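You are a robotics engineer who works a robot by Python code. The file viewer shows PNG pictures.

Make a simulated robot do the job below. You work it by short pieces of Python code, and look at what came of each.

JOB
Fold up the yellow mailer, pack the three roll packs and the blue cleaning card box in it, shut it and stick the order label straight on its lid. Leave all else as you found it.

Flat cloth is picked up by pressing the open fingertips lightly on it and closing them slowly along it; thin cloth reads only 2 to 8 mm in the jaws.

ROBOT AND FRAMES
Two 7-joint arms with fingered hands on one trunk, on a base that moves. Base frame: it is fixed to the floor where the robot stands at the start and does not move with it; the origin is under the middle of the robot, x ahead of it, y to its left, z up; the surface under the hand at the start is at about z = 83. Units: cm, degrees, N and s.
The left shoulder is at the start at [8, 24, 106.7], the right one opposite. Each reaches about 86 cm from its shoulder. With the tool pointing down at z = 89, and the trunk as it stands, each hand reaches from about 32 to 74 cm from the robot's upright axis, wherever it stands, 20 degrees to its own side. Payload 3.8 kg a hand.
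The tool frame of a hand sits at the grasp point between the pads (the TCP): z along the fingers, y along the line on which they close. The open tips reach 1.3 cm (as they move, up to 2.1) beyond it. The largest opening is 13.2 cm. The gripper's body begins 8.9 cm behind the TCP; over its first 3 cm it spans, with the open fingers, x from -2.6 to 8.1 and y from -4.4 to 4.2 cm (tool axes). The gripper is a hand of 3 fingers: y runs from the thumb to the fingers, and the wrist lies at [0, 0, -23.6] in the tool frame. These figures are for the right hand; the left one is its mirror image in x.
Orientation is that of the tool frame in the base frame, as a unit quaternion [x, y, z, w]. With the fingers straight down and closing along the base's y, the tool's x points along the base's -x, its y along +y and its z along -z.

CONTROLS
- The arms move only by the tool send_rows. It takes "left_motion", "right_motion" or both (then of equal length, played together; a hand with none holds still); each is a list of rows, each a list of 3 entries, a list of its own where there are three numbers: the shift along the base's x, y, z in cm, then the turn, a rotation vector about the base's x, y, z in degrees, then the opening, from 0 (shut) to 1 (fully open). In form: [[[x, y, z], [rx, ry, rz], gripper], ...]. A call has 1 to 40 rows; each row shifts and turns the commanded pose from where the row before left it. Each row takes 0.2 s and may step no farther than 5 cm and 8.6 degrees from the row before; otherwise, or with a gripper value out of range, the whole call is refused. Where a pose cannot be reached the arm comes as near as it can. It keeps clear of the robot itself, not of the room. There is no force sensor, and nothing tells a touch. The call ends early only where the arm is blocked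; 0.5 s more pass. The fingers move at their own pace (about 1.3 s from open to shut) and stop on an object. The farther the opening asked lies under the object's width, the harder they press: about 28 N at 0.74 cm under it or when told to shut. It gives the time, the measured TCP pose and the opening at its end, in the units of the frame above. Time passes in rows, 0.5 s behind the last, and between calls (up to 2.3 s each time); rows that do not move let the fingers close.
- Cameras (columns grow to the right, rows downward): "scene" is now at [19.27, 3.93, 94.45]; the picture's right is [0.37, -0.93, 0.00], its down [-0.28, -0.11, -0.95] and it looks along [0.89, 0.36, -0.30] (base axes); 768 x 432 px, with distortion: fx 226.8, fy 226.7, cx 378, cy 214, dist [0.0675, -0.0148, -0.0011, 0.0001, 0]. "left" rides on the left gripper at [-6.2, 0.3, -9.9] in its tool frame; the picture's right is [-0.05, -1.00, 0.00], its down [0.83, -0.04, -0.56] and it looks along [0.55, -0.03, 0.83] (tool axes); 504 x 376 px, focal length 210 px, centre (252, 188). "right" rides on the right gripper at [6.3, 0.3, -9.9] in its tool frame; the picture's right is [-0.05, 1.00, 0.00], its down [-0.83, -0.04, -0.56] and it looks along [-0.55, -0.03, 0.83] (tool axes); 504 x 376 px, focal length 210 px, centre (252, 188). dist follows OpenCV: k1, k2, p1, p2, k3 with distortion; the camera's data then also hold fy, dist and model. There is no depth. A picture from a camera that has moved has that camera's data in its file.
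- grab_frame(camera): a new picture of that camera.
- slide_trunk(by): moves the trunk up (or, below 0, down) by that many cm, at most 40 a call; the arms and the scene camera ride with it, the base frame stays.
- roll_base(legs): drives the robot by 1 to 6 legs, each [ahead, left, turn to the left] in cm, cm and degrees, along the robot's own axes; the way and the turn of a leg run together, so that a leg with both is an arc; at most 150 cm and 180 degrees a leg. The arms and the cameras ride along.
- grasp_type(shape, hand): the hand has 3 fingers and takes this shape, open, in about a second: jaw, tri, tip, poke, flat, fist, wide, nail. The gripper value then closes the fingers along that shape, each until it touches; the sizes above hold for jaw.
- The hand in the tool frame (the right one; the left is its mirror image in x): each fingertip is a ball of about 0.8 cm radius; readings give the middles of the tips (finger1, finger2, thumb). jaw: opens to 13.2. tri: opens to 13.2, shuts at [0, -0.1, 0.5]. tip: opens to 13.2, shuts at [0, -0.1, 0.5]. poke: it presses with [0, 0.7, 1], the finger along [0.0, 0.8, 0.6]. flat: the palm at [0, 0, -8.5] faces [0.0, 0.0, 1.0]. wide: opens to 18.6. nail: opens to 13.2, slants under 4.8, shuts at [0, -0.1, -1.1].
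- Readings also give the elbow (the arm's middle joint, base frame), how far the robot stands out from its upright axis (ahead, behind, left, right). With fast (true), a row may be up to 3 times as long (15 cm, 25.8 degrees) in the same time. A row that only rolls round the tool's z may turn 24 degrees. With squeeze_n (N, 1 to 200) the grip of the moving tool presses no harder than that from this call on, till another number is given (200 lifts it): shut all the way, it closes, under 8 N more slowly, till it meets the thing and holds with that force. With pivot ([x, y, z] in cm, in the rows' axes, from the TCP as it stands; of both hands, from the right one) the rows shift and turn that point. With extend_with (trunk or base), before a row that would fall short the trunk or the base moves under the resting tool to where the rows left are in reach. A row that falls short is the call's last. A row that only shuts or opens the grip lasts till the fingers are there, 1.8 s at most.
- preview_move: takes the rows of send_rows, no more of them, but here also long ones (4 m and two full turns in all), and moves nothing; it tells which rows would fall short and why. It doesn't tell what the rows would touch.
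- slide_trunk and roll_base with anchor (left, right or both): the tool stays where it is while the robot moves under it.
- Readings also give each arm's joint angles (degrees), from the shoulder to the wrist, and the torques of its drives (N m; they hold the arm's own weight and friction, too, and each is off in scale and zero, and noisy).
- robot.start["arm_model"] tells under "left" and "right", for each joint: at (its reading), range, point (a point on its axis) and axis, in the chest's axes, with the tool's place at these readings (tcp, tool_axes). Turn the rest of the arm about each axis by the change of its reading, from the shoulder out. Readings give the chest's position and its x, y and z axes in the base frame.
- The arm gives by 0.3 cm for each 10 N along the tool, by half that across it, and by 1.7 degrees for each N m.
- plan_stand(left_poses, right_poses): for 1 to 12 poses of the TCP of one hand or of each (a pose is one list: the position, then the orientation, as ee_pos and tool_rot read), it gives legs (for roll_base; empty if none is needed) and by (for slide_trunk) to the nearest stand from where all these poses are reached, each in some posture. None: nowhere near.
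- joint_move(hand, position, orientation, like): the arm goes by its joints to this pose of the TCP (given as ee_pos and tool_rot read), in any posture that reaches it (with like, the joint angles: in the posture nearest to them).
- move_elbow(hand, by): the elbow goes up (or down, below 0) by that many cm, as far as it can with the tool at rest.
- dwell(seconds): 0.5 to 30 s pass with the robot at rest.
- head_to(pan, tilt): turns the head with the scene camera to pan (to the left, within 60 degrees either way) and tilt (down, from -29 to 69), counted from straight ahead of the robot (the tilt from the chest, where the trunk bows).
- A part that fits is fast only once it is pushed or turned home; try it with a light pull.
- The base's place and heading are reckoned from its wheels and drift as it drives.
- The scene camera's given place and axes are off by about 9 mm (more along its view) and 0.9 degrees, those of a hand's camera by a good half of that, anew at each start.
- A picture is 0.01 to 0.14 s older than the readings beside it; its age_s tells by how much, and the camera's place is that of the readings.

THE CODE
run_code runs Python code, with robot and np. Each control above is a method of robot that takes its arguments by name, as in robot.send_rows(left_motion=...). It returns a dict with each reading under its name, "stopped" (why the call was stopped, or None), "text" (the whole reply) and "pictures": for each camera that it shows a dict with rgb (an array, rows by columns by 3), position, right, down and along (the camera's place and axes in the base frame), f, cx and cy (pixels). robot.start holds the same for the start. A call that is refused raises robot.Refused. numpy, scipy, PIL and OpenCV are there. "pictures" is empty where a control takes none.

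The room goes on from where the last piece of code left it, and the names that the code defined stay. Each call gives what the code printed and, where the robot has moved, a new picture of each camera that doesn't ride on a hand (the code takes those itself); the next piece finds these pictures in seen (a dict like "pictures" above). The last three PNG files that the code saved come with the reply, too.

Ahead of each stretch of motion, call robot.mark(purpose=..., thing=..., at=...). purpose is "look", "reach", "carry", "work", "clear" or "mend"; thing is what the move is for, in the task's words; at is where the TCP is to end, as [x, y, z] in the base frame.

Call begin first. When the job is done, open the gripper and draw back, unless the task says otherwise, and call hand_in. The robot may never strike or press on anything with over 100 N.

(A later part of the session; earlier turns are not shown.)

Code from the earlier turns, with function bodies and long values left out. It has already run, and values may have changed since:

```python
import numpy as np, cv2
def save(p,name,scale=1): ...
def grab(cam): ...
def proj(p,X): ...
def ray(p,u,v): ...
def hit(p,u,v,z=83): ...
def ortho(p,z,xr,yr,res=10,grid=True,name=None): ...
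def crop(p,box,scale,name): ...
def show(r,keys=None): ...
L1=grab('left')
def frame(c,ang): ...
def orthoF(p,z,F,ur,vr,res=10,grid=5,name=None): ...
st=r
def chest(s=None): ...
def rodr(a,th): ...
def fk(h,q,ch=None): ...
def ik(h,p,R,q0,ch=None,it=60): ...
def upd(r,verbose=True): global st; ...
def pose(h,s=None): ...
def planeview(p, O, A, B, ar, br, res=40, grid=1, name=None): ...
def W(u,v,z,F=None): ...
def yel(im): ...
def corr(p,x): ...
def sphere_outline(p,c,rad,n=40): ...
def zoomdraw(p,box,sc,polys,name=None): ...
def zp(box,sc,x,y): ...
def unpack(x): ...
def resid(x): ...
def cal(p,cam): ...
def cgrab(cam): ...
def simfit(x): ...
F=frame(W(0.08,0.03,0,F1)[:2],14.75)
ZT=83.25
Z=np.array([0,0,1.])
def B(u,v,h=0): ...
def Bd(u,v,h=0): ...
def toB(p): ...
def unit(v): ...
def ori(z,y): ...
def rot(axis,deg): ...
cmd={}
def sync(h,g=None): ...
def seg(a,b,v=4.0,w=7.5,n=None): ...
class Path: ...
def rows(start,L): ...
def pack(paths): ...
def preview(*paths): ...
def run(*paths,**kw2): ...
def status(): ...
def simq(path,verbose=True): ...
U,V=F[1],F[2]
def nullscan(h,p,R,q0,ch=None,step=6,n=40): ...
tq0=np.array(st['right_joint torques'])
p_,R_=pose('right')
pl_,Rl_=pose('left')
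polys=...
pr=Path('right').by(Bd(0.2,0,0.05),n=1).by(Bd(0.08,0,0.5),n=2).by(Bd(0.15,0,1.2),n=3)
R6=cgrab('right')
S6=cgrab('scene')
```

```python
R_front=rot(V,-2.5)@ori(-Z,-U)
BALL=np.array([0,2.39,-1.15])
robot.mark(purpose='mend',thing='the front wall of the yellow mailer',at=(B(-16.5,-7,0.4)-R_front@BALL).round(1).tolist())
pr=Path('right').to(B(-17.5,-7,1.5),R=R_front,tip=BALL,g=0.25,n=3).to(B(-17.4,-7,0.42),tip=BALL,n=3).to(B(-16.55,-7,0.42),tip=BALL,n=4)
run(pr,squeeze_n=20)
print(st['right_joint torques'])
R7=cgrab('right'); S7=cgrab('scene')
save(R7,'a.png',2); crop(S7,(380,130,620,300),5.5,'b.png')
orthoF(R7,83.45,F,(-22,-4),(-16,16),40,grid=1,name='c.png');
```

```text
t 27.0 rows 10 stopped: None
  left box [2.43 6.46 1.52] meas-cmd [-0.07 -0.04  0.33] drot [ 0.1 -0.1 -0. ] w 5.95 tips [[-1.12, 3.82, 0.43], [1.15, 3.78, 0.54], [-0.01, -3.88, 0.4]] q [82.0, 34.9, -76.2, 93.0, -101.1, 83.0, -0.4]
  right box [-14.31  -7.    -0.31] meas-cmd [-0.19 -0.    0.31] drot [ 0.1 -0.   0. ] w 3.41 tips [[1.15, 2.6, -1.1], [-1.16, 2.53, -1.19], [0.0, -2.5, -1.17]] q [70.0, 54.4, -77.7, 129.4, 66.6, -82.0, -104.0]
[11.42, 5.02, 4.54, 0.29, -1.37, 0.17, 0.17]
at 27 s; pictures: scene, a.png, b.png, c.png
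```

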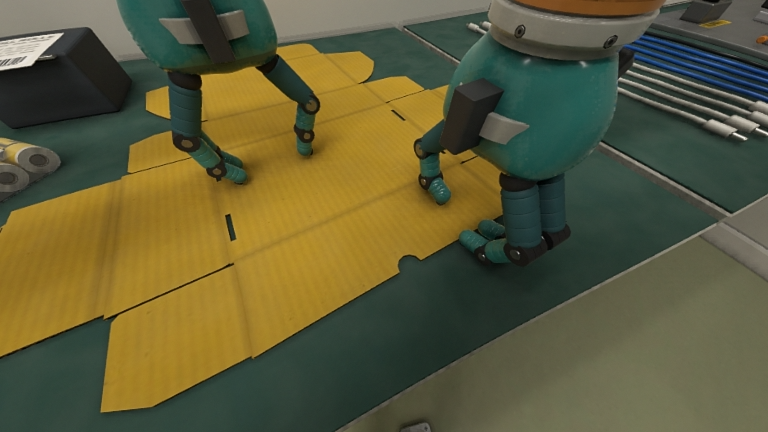

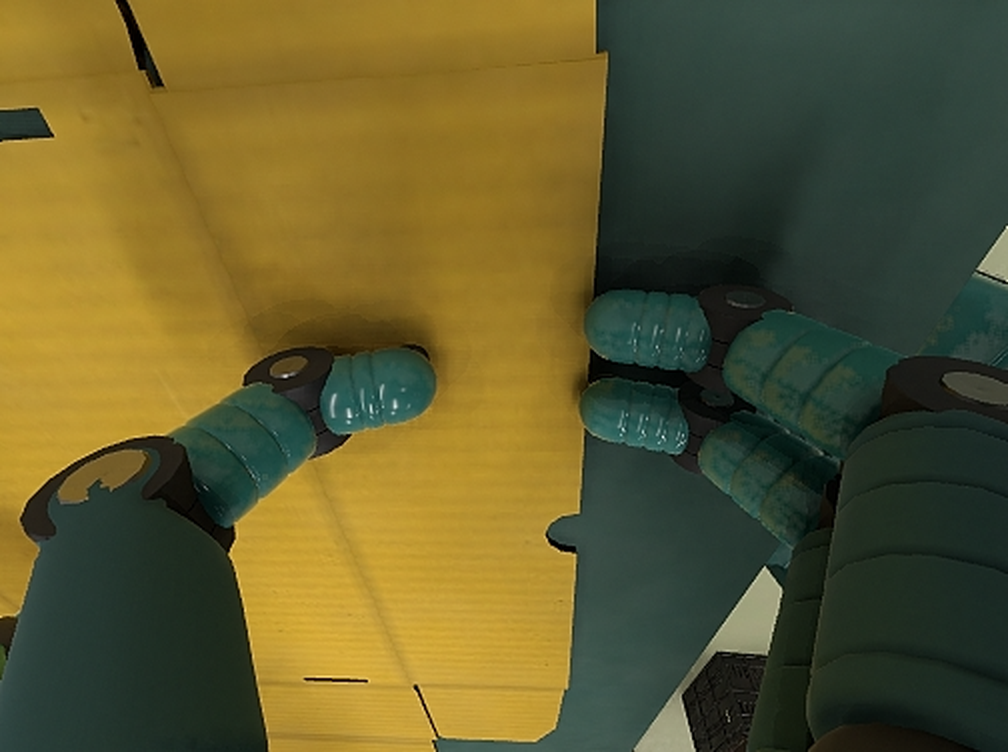

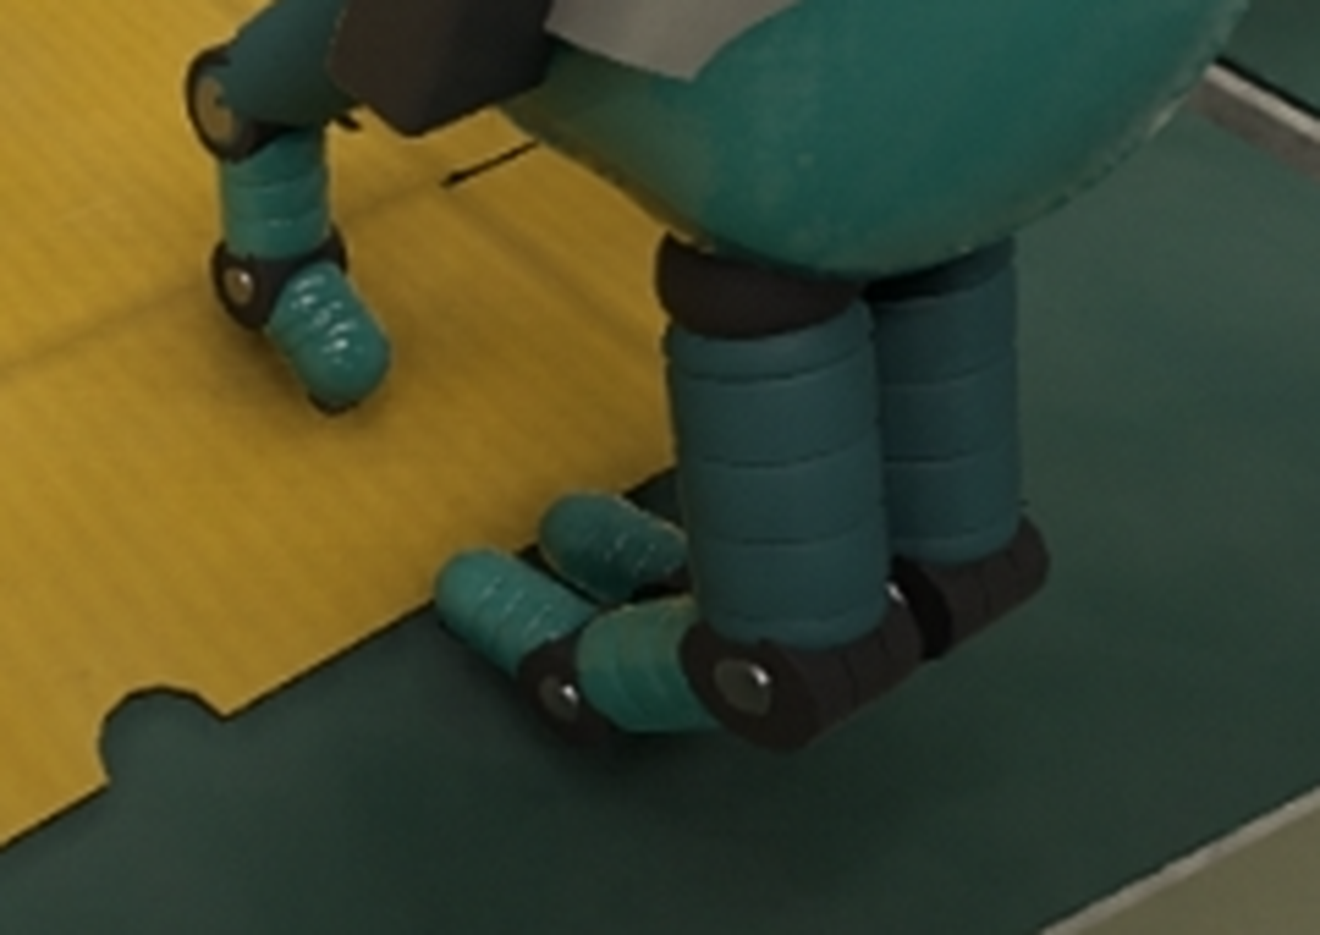

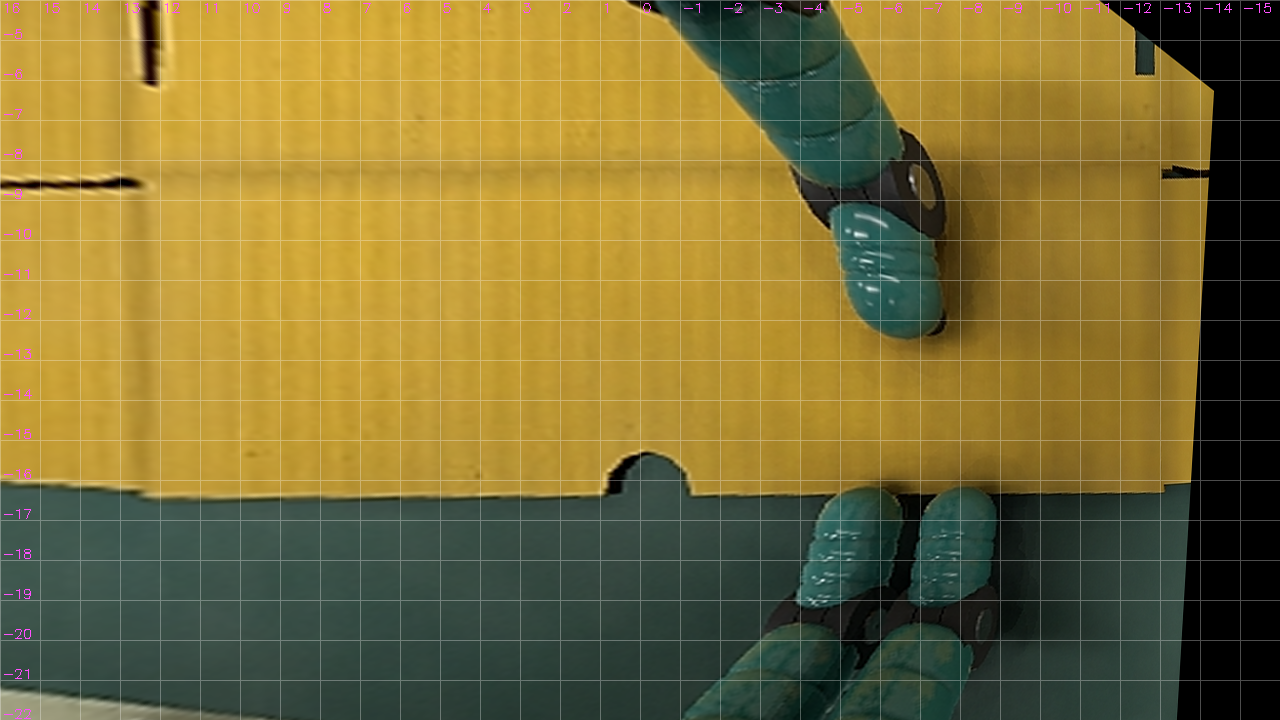

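```python
robot.mark(purpose='work',thing='the front wall of the yellow mailer',at=(cmd['right'][0]+Bd(0.4,0,1.1)).round(1).tolist())
run(Path('left').by([0,0,-0.45],n=2))
pr=Path('right').by(Bd(0.15,0,0.25),n=2).by(Bd(0.12,0,0.35),n=2).by(Bd(0.12,0,0.5),n=2)
run(pr)
print(st['right_joint torques'])
R7=cgrab('right'); S7=cgrab('scene')
save(R7,'a.png',2); crop(S7,(380,130,620,300),5.5,'b.png')
```

```text
t 27.8 rows 2 stopped: None
  left box [2.43 6.46 1.5 ] meas-cmd [-0.07 -0.04  0.76] drot [ 0.5 -0.1 -0. ] w 5.95 tips [[-1.12, 3.82, 0.43], [1.15, 3.78, 0.54], [-0.01, -3.88, 0.4]] q [82.0, 34.7, -76.3, 92.7, -101.0, 83.1, -0.5]
  right box [-14.29  -6.97  -0.5 ] meas-cmd [-0.18  0.03  0.12] drot [ 0.1 -0.   0. ] w 3.56 tips [[1.23, 2.58, -1.14], [-1.19, 2.65, -1.18], [0.0, -2.4, -1.2]] q [69.9, 54.4, -77.8, 129.3, 66.3, -81.9, -104.0]
t 29.4 rows 6 stopped: None
  left box [2.57 6.41 1.6 ] meas-cmd [ 0.07 -0.09  0.86] drot [ 0.4 -0.1  0.1] w 5.89 tips [[-1.12, 3.82, 0.43], [1.15, 3.78, 0.54], [-0.04, -3.92, 0.4]] q [82.1, 34.7, -76.2, 92.8, -101.0, 83.1, -0.4]
  right box [-13.87  -6.98   0.37] meas-cmd [-0.15  0.02 -0.11] drot [-0.1  0.1  0. ] w 3.41 tips [[1.21, 2.73, -0.96], [-1.21, 2.67, -1.0], [0.03, -2.49, -1.2]] q [70.9, 54.7, -77.0, 129.4, 68.0, -82.5, -104.3]
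[13.99, 5.33, 7.18, 2.39, -0.87, 0.35, 0.2]
at 29 s; pictures: scene, a.png, b.png
```

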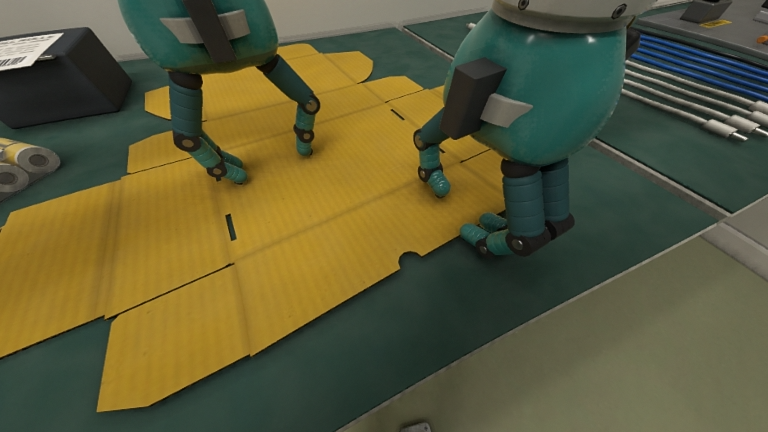

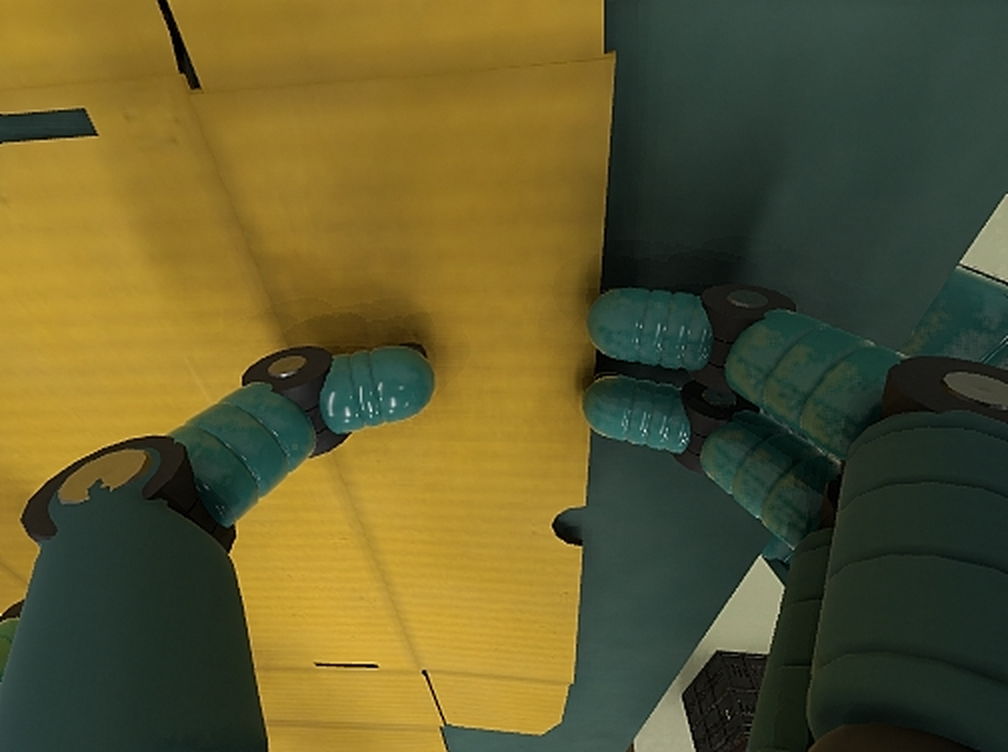

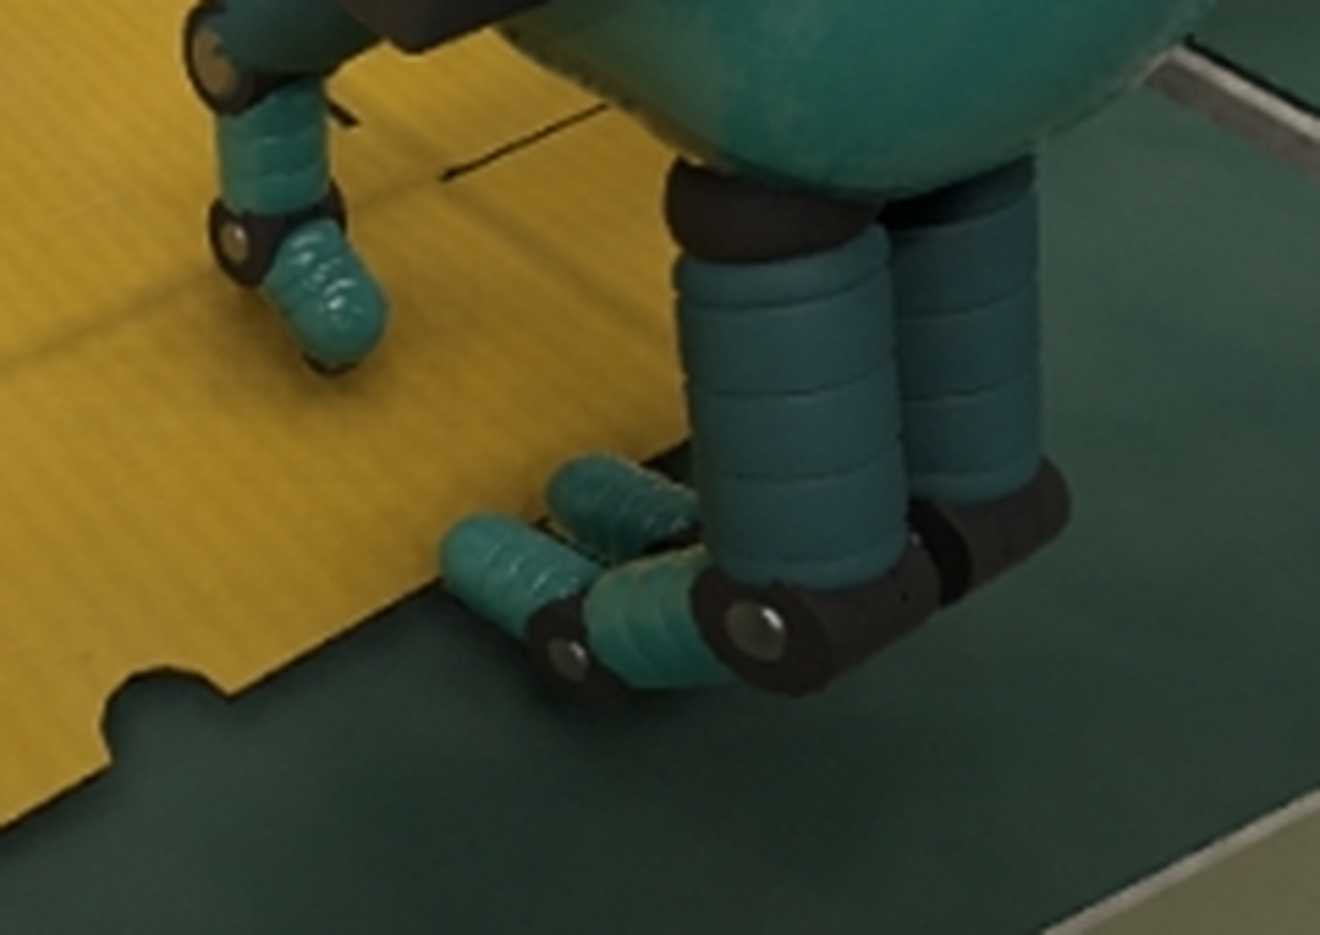

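```python
CP=BALL+np.array([0,-0.6,0.7])   # contact point on the nail, tool frame
c=toB(cmd['right'][0]+cmd['right'][1]@CP); m=toB(pose('right')[0]+pose('right')[1]@(np.array([0,2.7,-0.98])+[0,-0.6,0.7])); print(c,m)
uc,hc=-8.15,-0.15
r0=np.hypot(c[0]-uc,c[2]-hc); a0=np.degrees(np.arctan2(c[2]-hc,uc-c[0])); print(r0,a0,np.hypot(m[0]-uc,m[2]-hc))
pr=Path('right')
for a in np.linspace(a0,45,8)[1:]:
    rr=r0+0.1*(a-a0)/40
    pr.to(B(uc-rr*np.cos(np.radians(a)),-7,hc+rr*np.sin(np.radians(a))),tip=CP,n=1)
robot.mark(purpose='work',thing='the front wall of the yellow mailer',at=pr.last[0].round(1).tolist())
run(pr)
print(st['right_joint torques'])
R7=cgrab('right'); S7=cgrab('scene')
save(R7,'a.png',2); crop(S7,(340,60,620,300),4.5,'b.png')
```

```text
[-15.5300375   -7.           0.84683788] [-15.97749003  -6.98571412   0.56321529]
7.447055739986244 7.6925102653894 7.85991579308314
t 31.3 rows 7 stopped: None
  left box [2.58 6.41 1.57] meas-cmd [ 0.08 -0.09  0.83] drot [ 0.4 -0.2  0.1] w 5.95 tips [[-1.12, 3.82, 0.43], [1.15, 3.78, 0.54], [0.03, -3.89, 0.42]] q [82.0, 34.8, -76.2, 92.9, -101.1, 83.0, -0.3]
  right box [-11.76  -7.     4.84] meas-cmd [-0.09 -0.    0.03] drot [-0.1 -0.2 -0.1] w 3.16 tips [[1.22, 2.4, -1.04], [-1.2, 2.39, -1.1], [0.03, -2.65, -1.09]] q [76.1, 55.3, -72.9, 127.6, 75.7, -85.0, -106.4]
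[13.04, 4.82, 5.77, 2.28, -0.08, -0.09, 0.12]
at 31 s; pictures: scene, a.png, b.png
```

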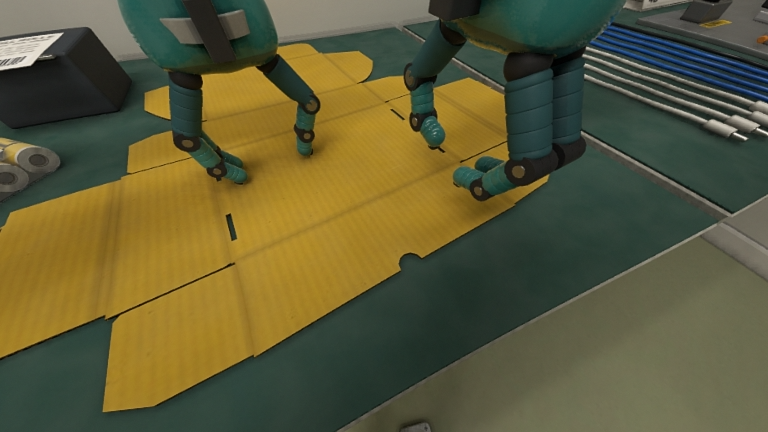

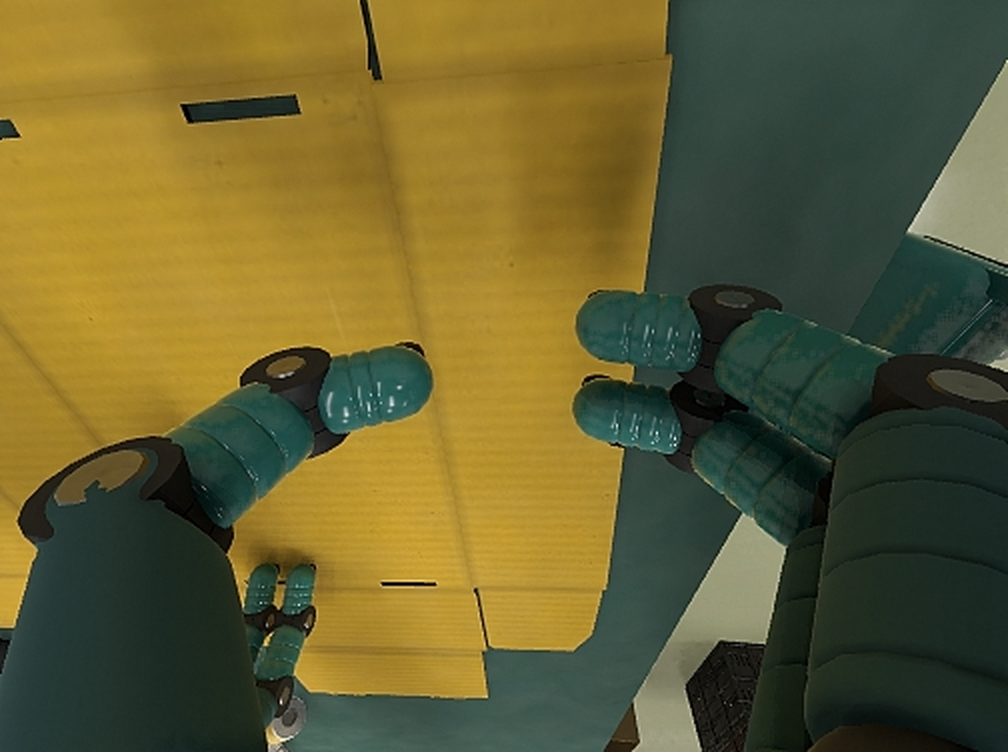

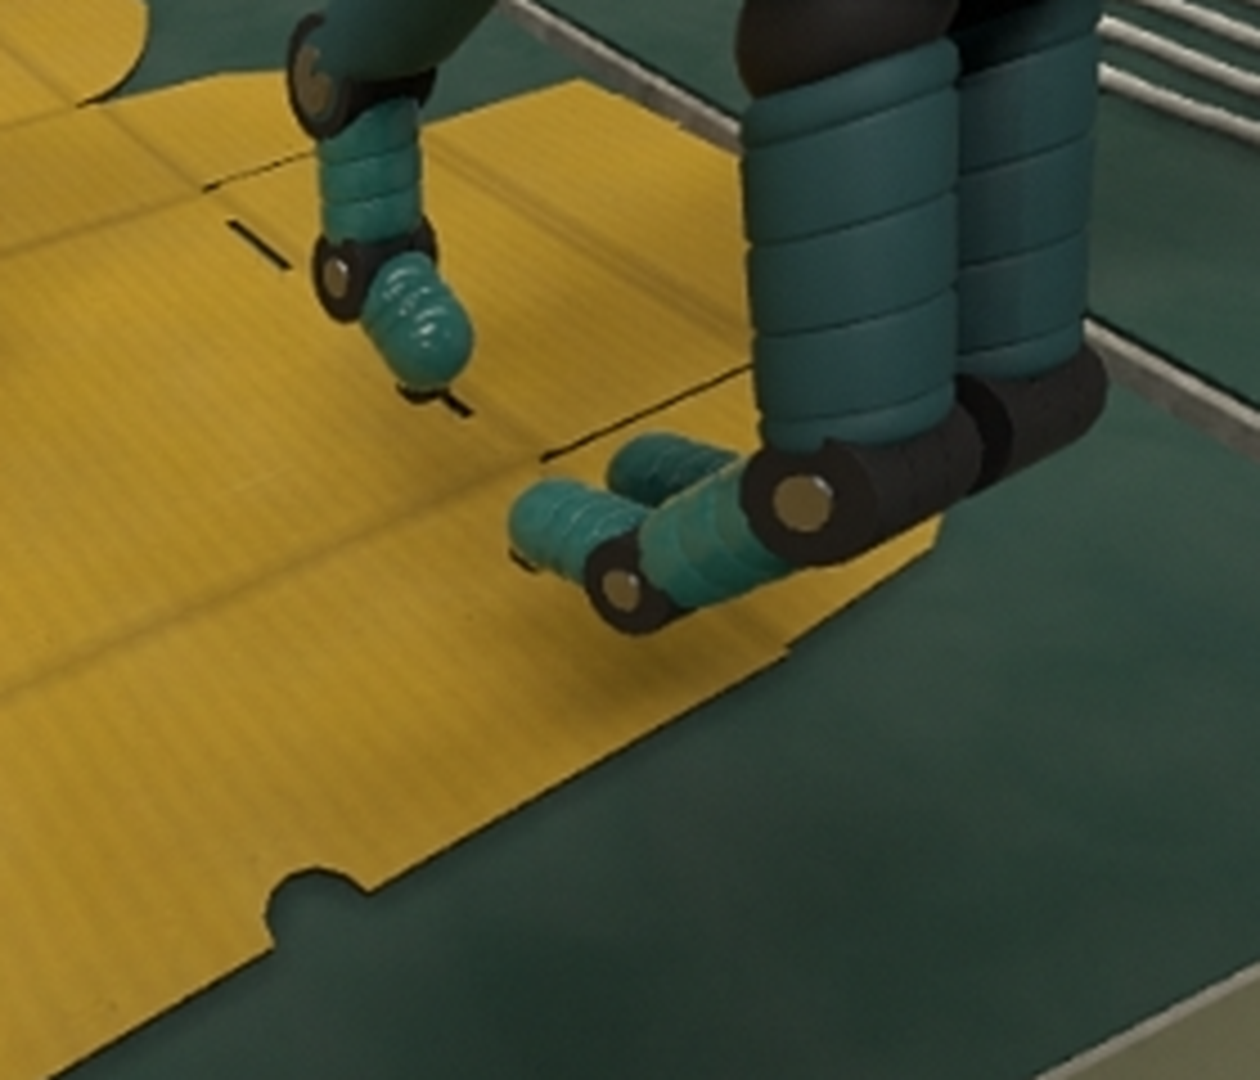

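```python
print(st['left_joint torques'])
def edgepts(p,pix,z): return np.array([hit(p,u,v,z) for u,v in pix])
S8=cgrab('scene')
ortho(S8,83.0,(10,60),(-45,30),16,name='a.png')
ortho(cal(L1,'left'),83.0,(5,60),(-5,80),14,name='b.png')
orthoF(S8,83.35,F,(-20,20),(-33,33),20,grid=2,name='c.png');
```

```text
[9.25, 3.68, 3.39, 0.09, -0.02, -0.47, 0.18]
at 31 s; pictures: a.png, b.png, c.png
```

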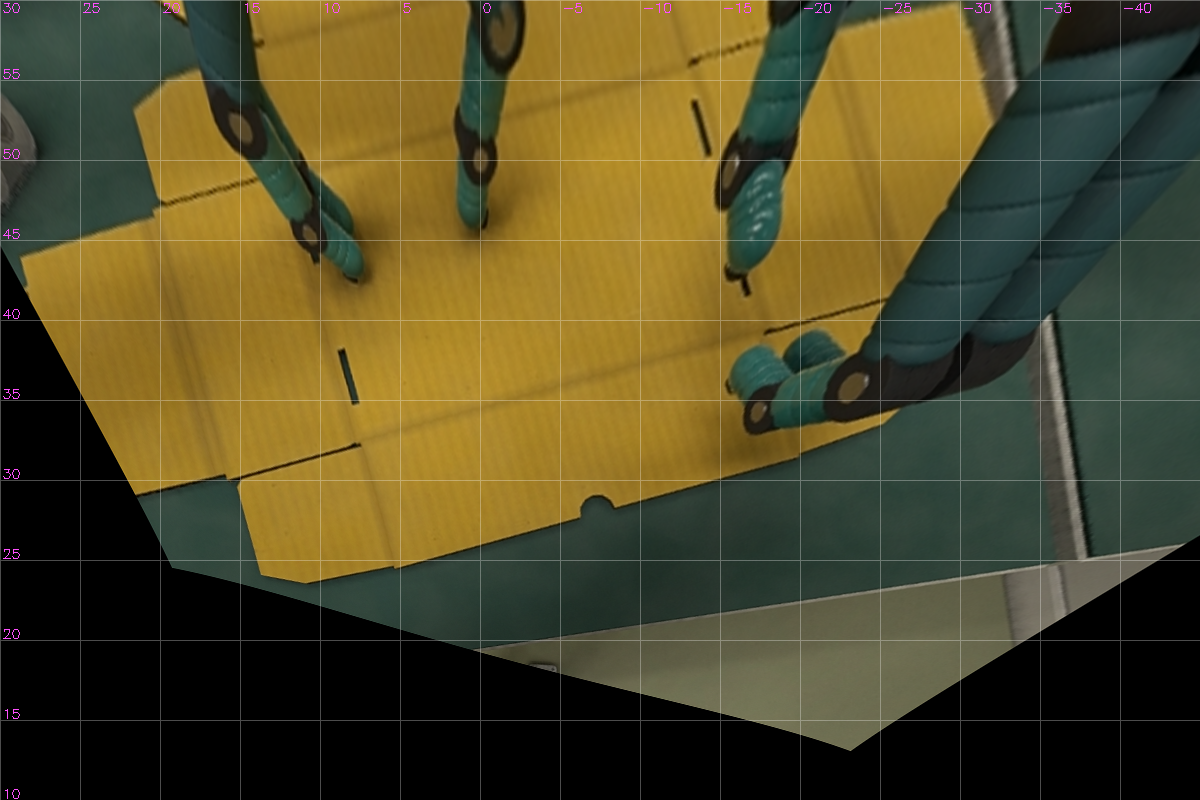

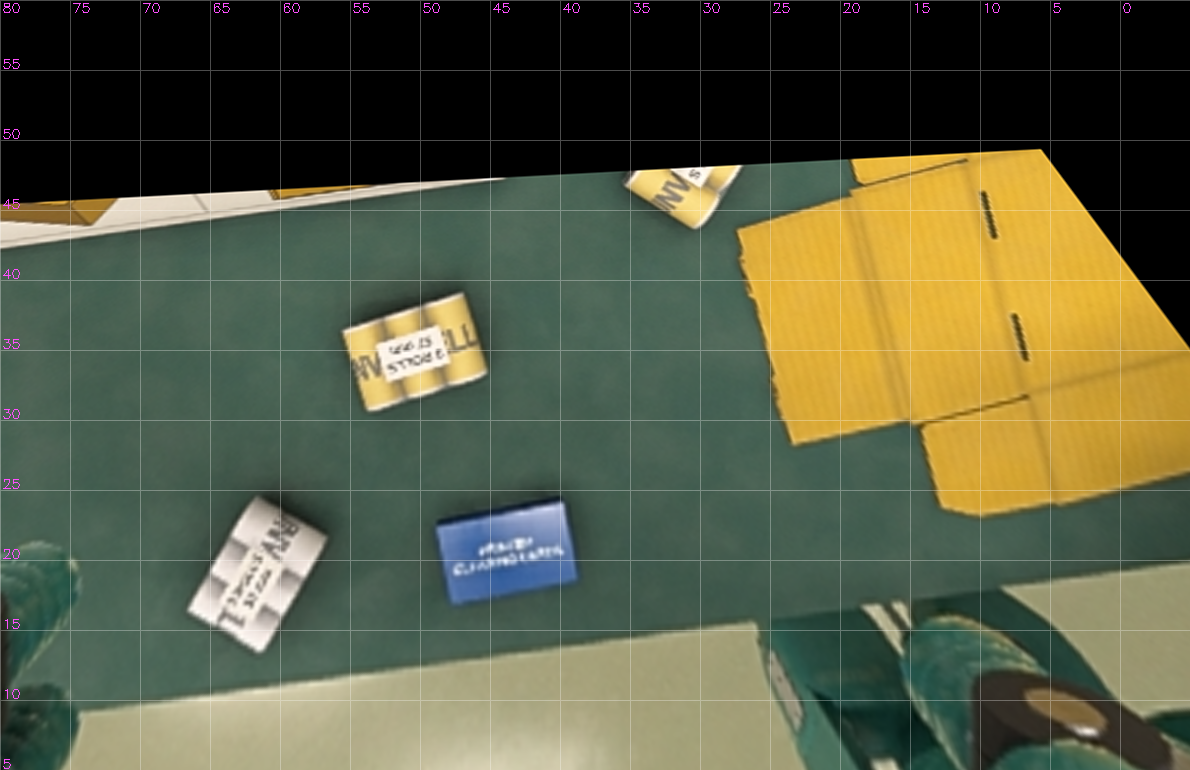

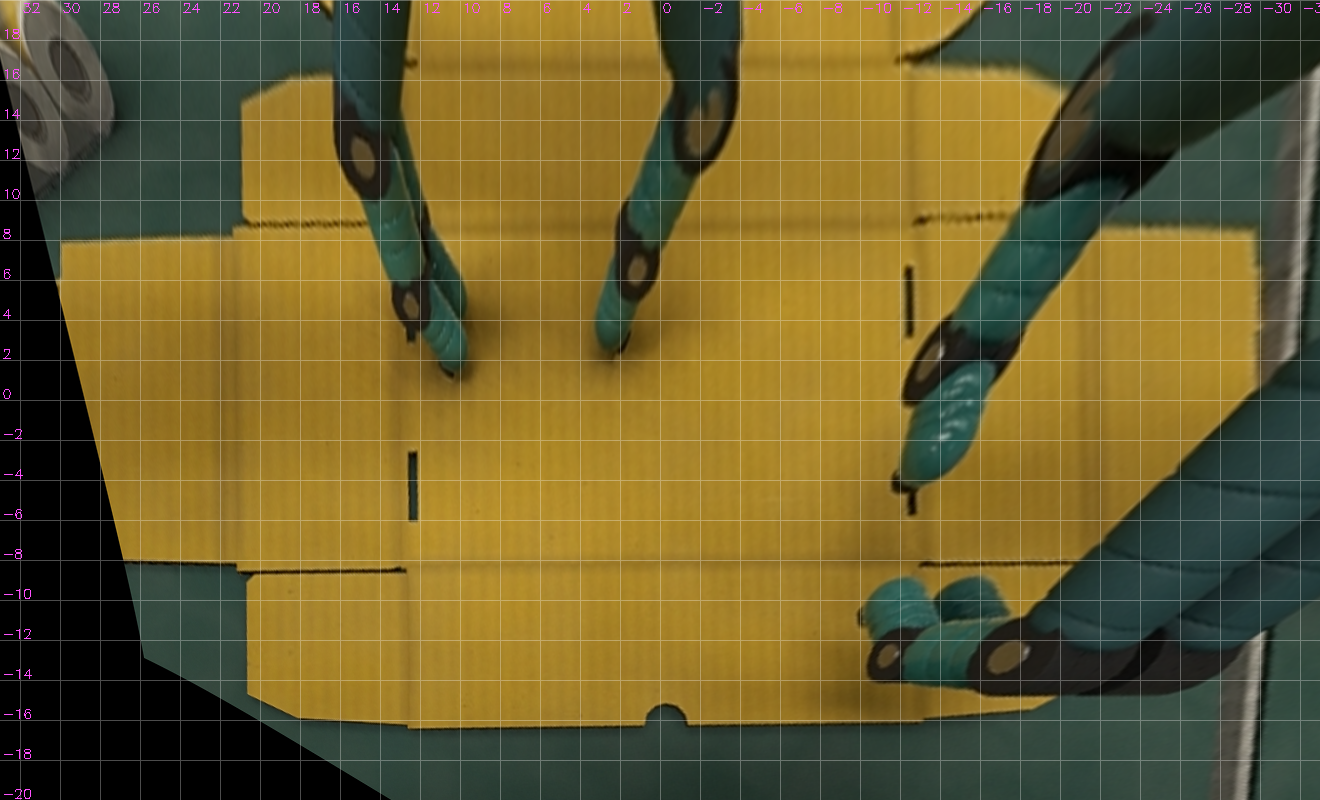

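```python
HT=0.1   # top of the flat board above ZT
def mir(P_,s): return [(u,s*v) for u,v in P_]
PAN={'base':(None,None,[(-8.3,-13.05),(-8.3,13.05),(8.3,13.05),(8.3,-13.05)]),
'front':('base',((-8.3,0),(0,1)),[(-8.3,-12.75),(-8.3,12.75),(-16.4,12.75),(-16.4,1.05),(-15.35,0),(-16.4,-1.05),(-16.4,-12.75)]),
'back':('base',((8.3,0),(0,-1)),[(8.3,-12.75),(8.3,12.75),(16.45,12.75),(16.45,-12.75)]),
'lid':('back',((16.45,0),(0,-1)),[(16.45,-11.95),(16.45,11.95),(32.75,11.95),(32.75,-11.95)]),
'tuck':('lid',((32.75,0),(0,-1)),[(32.75,-11.5),(32.75,11.5),(38.6,11.5),(39.8,11),(40.3,9.8),(40.3,-9.8),(39.8,-11),(38.6,-11.5)])}
for nm,s in (('L',1),('R',-1)):
    PAN['fe'+nm]=('front',((0,s*12.75),(s,0)),mir([(-8.7,12.75),(-8.7,20.4),(-9.05,20.75),(-14.65,20.75),(-15.85,18.3),(-16.25,12.75)],s))
    PAN['be'+nm]=('back',((0,s*12.75),(s,0)),mir([(8.7,12.75),(8.7,20.4),(9.05,20.75),(14.65,20.75),(15.85,18.3),(16.25,12.75)],s))
    PAN['w'+nm]=('lid',((0,s*11.95),(s,0)),mir([(16.75,11.95),(17.1,13.7),(18.3,15.6),(20.6,17.6),(23.7,19.2),(29.7,19.2),(32.1,11.95)],s))
    PAN['o'+nm]=('base',((0,s*13.05),(s,0)),mir([(-8.5,13.05),(-8.5,21.2),(8.5,21.2),(8.5,13.05)],s))
    PAN['s'+nm]=('o'+nm,((0,s*21.2),(s,0)),mir([(-8.15,21.2),(-8.15,21.8),(8.15,21.8),(8.15,21.2)],s))
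    PAN['i'+nm]=('s'+nm,((0,s*21.8),(s,0)),mir([(-8.15,21.8),(-7.85,29.75),(-6.05,29.75),(-5.9,30.05),(-3,30.05),(-2.85,29.75),(2.85,29.75),(3,30.05),(5.9,30.05),(6.05,29.75),(7.85,29.75),(8.15,21.8)],s))
SLOTS=[[(a*2.75,s*12.2),(a*6.15,s*12.2),(a*6.15,s*12.65),(a*2.75,s*12.65)] for a in(1,-1) for s in (1,-1)]
def ptrans(name,ang):
    par,hg,_=PAN[name]
    if par is None:
        R=np.eye(3); t=np.zeros(3)
        if 'pitch' in ang:   # base tilted about the back crease, front up
            R=rot([0,1,0],ang['pitch']); c=np.array([8.3,0,0]); t=c-R@c
        return R,t
    R0,t0=ptrans(par,ang); c=np.array([*hg[0],0.]); R=rot([*hg[1],0],ang.get(name,0))
    return R0@R,R0@(c-R@c)+t0
def ppt(name,uv,ang,Fr=None,n=0.0):
    Fr=Fr or F; R,t=ptrans(name,ang); uv=np.atleast_2d(np.array(uv,float))
    X=np.c_[uv,np.full(len(uv),n)]@R.T+t
    return Fr[0]+X[:,:1]*Fr[1]+X[:,1:2]*Fr[2]+(X[:,2:]+ZT+HT)*Z
def dens(X,n=10):
    X=np.vstack([X,X[:1]]); return np.vstack([np.linspace(X[i],X[i+1],n) for i in range(len(X)-1)])
def boxpolys(p,ang,Fr=None,names=None,col=(255,0,0)):
    out=[]
    def add(X):
        X=dens(X); ok=(X-p['position'])@p['along']>1.0; uv=proj(p,X)
        idx=np.where(ok)[0]
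        for s_ in np.split(idx,np.where(np.diff(idx)>1)[0]+1):
            if len(s_)>1: out.append((uv[s_],col))
    for nme in (names or PAN): add(ppt(nme,PAN[nme][2],ang,Fr))
    if names is None or 'base' in names:
        for s in SLOTS: add(ppt('base',s,ang,Fr))
    return out
def over(p,ang,name,Fr=None,names=None,sc=2,box=None,extra=[]):
    h,w=p['rgb'].shape[:2]
    return zoomdraw(p,box or (0,0,w,h),sc,boxpolys(p,ang,Fr,names)+extra,name)
def setF(c,a):
    global F,U,V,FA
    F=frame(c,a); U,V=F[1],F[2]; FA=a
setF(B(0.22,-0.05)[:2],15.4); print(F[0])
over(S8,{},'a.png')
c1=np.array([33.2,-3.5,0]); a1=8.1
def rigid(pose0,c0,a0,c1,a1,f):
    Rr=rot(Z,(a1-a0)*f); return (c0+(c1-c0)*f+Rr@(pose0[0]-c0),Rr@pose0[1],pose0[2])
pl=Path('left').by([0,0,0.5],n=1); s0=pl.last
pl.L+=[rigid(s0,F[0],FA,c1,a1,f) for f in np.linspace(0,1,11)[1:]]
preview(pl); simq(pl); print(pl.last[0])
```

```text
[43.70797845 -2.81736414  0.        ]
11 rows: every row is in reach
left fingertips at the last pose, as now bent (base frame): [[35.3, 7.2, 84.0], [33.0, 6.9, 84.0], [35.1, -0.6, 84.1]]
left min [  80.   35.  -79.   93. -105.   83.   -1.    0.] max [  81.6   36.9  -76.2  113.  -101.2   84.2   10.2    0. ] end [  80.   37.  -79.  113. -105.   84.   10.    0.] elbow [ 33.  33. 112.]
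[34.61147395  3.2903344  84.49      ]
at 31 s; pictures: scene, a.png
```

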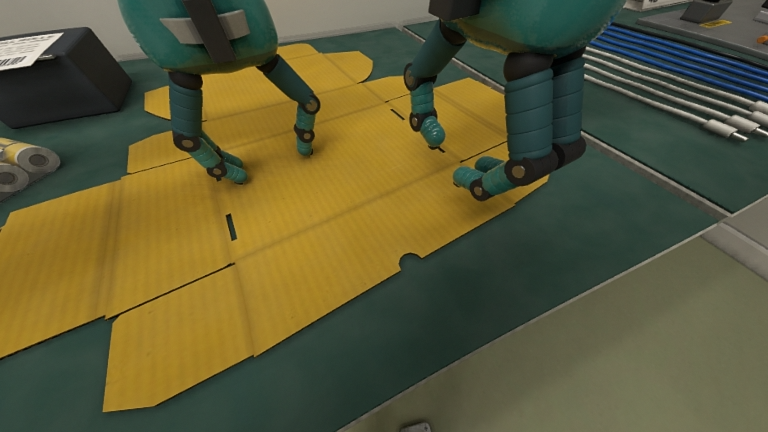

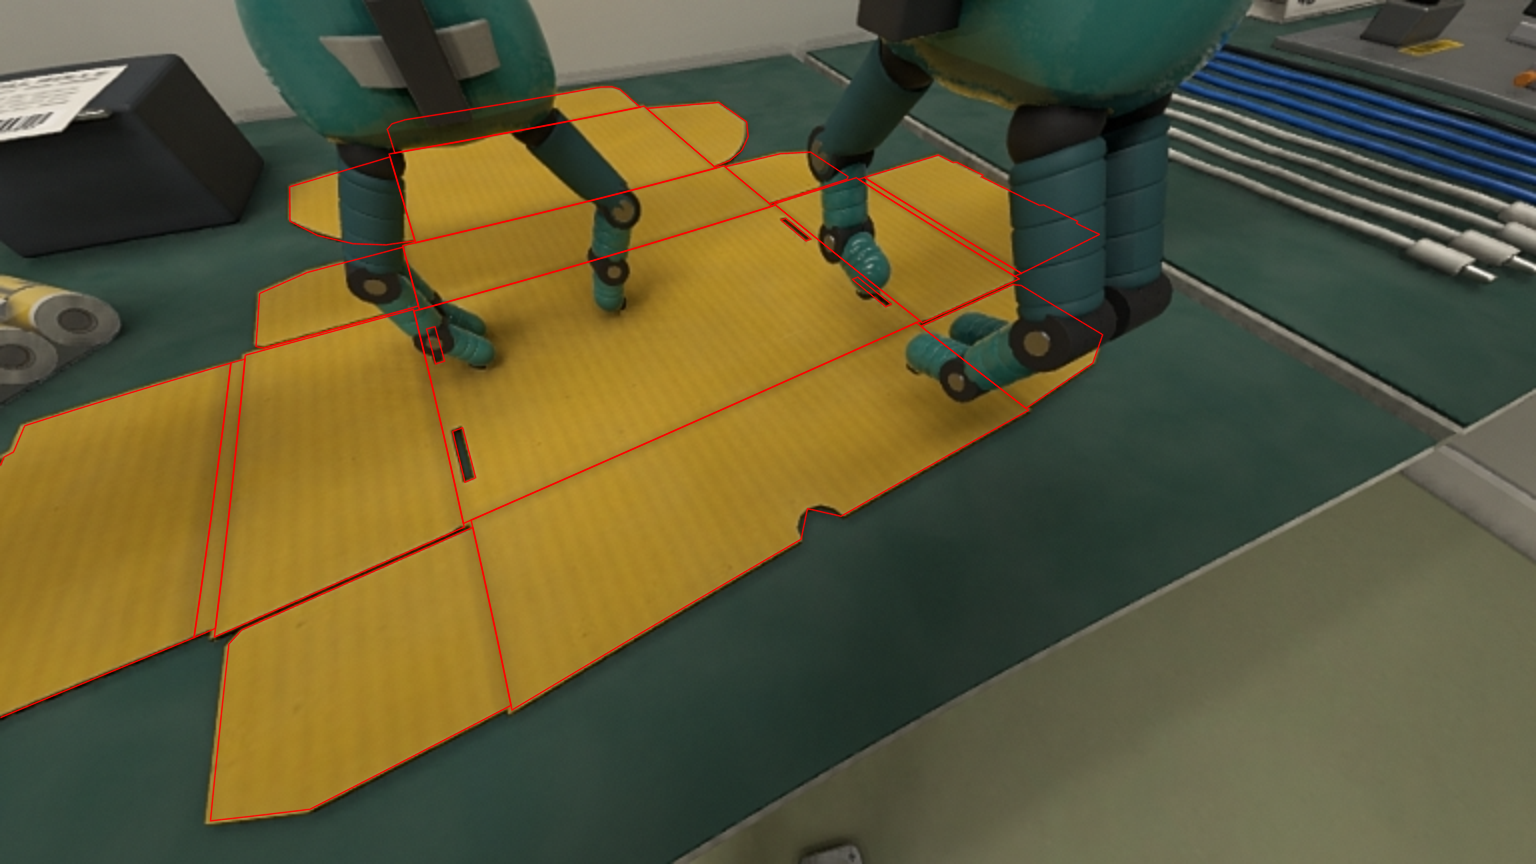

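```python
robot.mark(purpose='carry',thing='the yellow mailer, to let its front wall overhang the table edge',at=pl.last[0].round(1).tolist())
full=list(pl.L); c0=F[0].copy(); a0=FA
pa=Path('left'); pa.L=full[:4]
run(pa)
setF(c0+(c1-c0)*0.3,a0+(a1-a0)*0.3)
S9=cgrab('scene'); over(S9,{},'a.png');
```

```text
t 32.5 rows 4 stopped: None
  left box [-0.3   7.05  1.47] meas-cmd [ 0.2  -0.02  0.23] drot [ 0.1 -0.2  0.1] w 5.85 tips [[-1.2, 3.62, 0.6], [1.16, 3.93, 0.58], [0.09, -3.78, 0.38]] q [81.4, 36.3, -76.7, 99.9, -102.2, 83.3, 3.1]
  right box [-12.02  -6.84   4.84] meas-cmd [-0.04 -0.02  0.03] drot [-0.1 -0.2 -0.1] w 3.16 tips [[1.22, 2.4, -1.04], [-1.2, 2.39, -1.1], [0.03, -2.65, -1.09]] q [76.1, 55.3, -72.9, 127.7, 75.7, -85.0, -106.3]
at 32 s; pictures: scene, a.png
```

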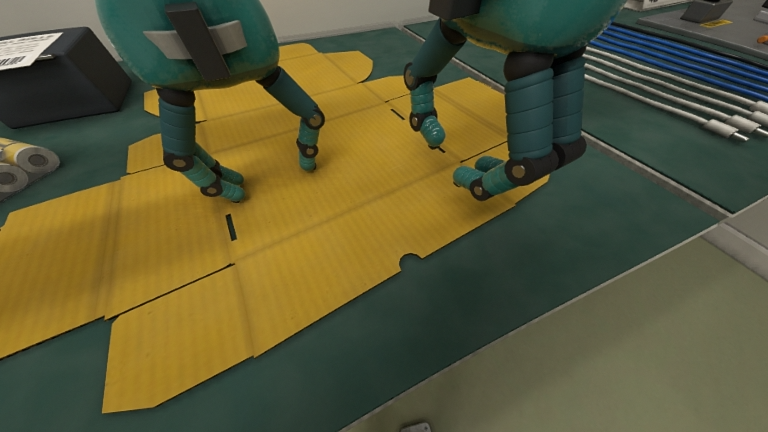

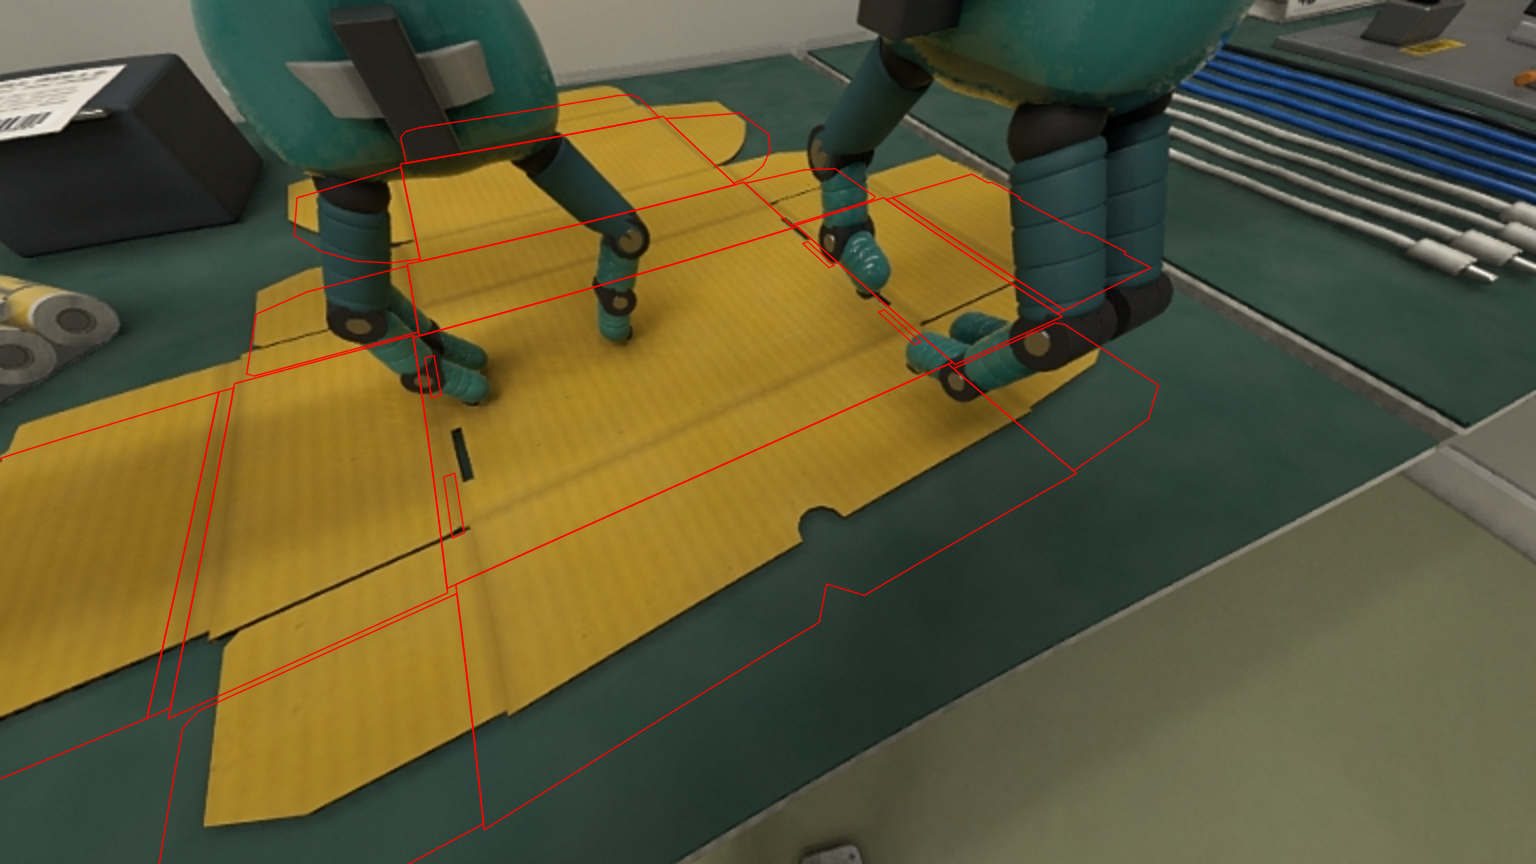

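```python
setF(c0,a0)
robot.mark(purpose='mend',thing='the yellow mailer, to get a better hold for sliding it',at=B(0.5,5.5,1.2).round(1).tolist())
Rh=ori(-Z,V)
pl=Path('left').by([0,0,1.2],n=1).to(B(0.5,5.5,2.6),R=Rh,g=1.0,n=4).wait(2).to(B(0.5,5.5,1.05),n=3)
run(pl)
s0=cmd['left']; full=[rigid(s0,c0,a0,c1,a1,f) for f in np.linspace(0,1,11)[1:]]
robot.mark(purpose='carry',thing='the yellow mailer, to let its front wall overhang the table edge',at=full[-1][0].round(1).tolist())
pa=Path('left'); pa.L=full[:2]
run(pa)
setF(c0+(c1-c0)*0.2,a0+(a1-a0)*0.2)
S9=cgrab('scene'); over(S9,{},'a.png');
```

```text
t 35.0 rows 10 stopped: None
  left box [0.5  5.56 1.26] meas-cmd [-0.    0.06  0.21] drot [ 0.  -0.1  0. ] w 13.15 tips [[-1.13, 7.4, 0.54], [1.28, 7.45, 0.55], [-0.03, -7.52, 0.45]] q [81.9, 33.4, -76.5, 95.2, -102.0, 83.2, 3.8]
  right box [-12.03  -6.82   4.82] meas-cmd [-0.06 -0.01  0.01] drot [-0.1 -0.2 -0.1] w 3.16 tips [[1.22, 2.4, -1.04], [-1.2, 2.39, -1.1], [0.03, -2.65, -1.09]] q [76.1, 55.3, -72.9, 127.7, 75.7, -85.0, -106.3]
t 35.8 rows 2 stopped: None
  left box [-1.2   5.98  1.2 ] meas-cmd [0.22 0.07 0.15] drot [-0.1 -0.1 -0.2] w 13.17 tips [[-1.13, 7.4, 0.54], [1.28, 7.45, 0.55], [-0.04, -7.56, 0.36]] q [81.4, 34.2, -76.9, 99.3, -102.6, 83.4, 5.6]
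  right box [-12.01  -6.82   4.79] meas-cmd [-0.04 -0.   -0.02] drot [ 0.1 -0.2 -0. ] w 3.16 tips [[1.22, 2.4, -1.04], [-1.2, 2.39, -1.1], [0.03, -2.65, -1.09]] q [76.1, 55.3, -72.9, 127.7, 75.7, -85.0, -106.3]
at 36 s; pictures: scene, a.png
```

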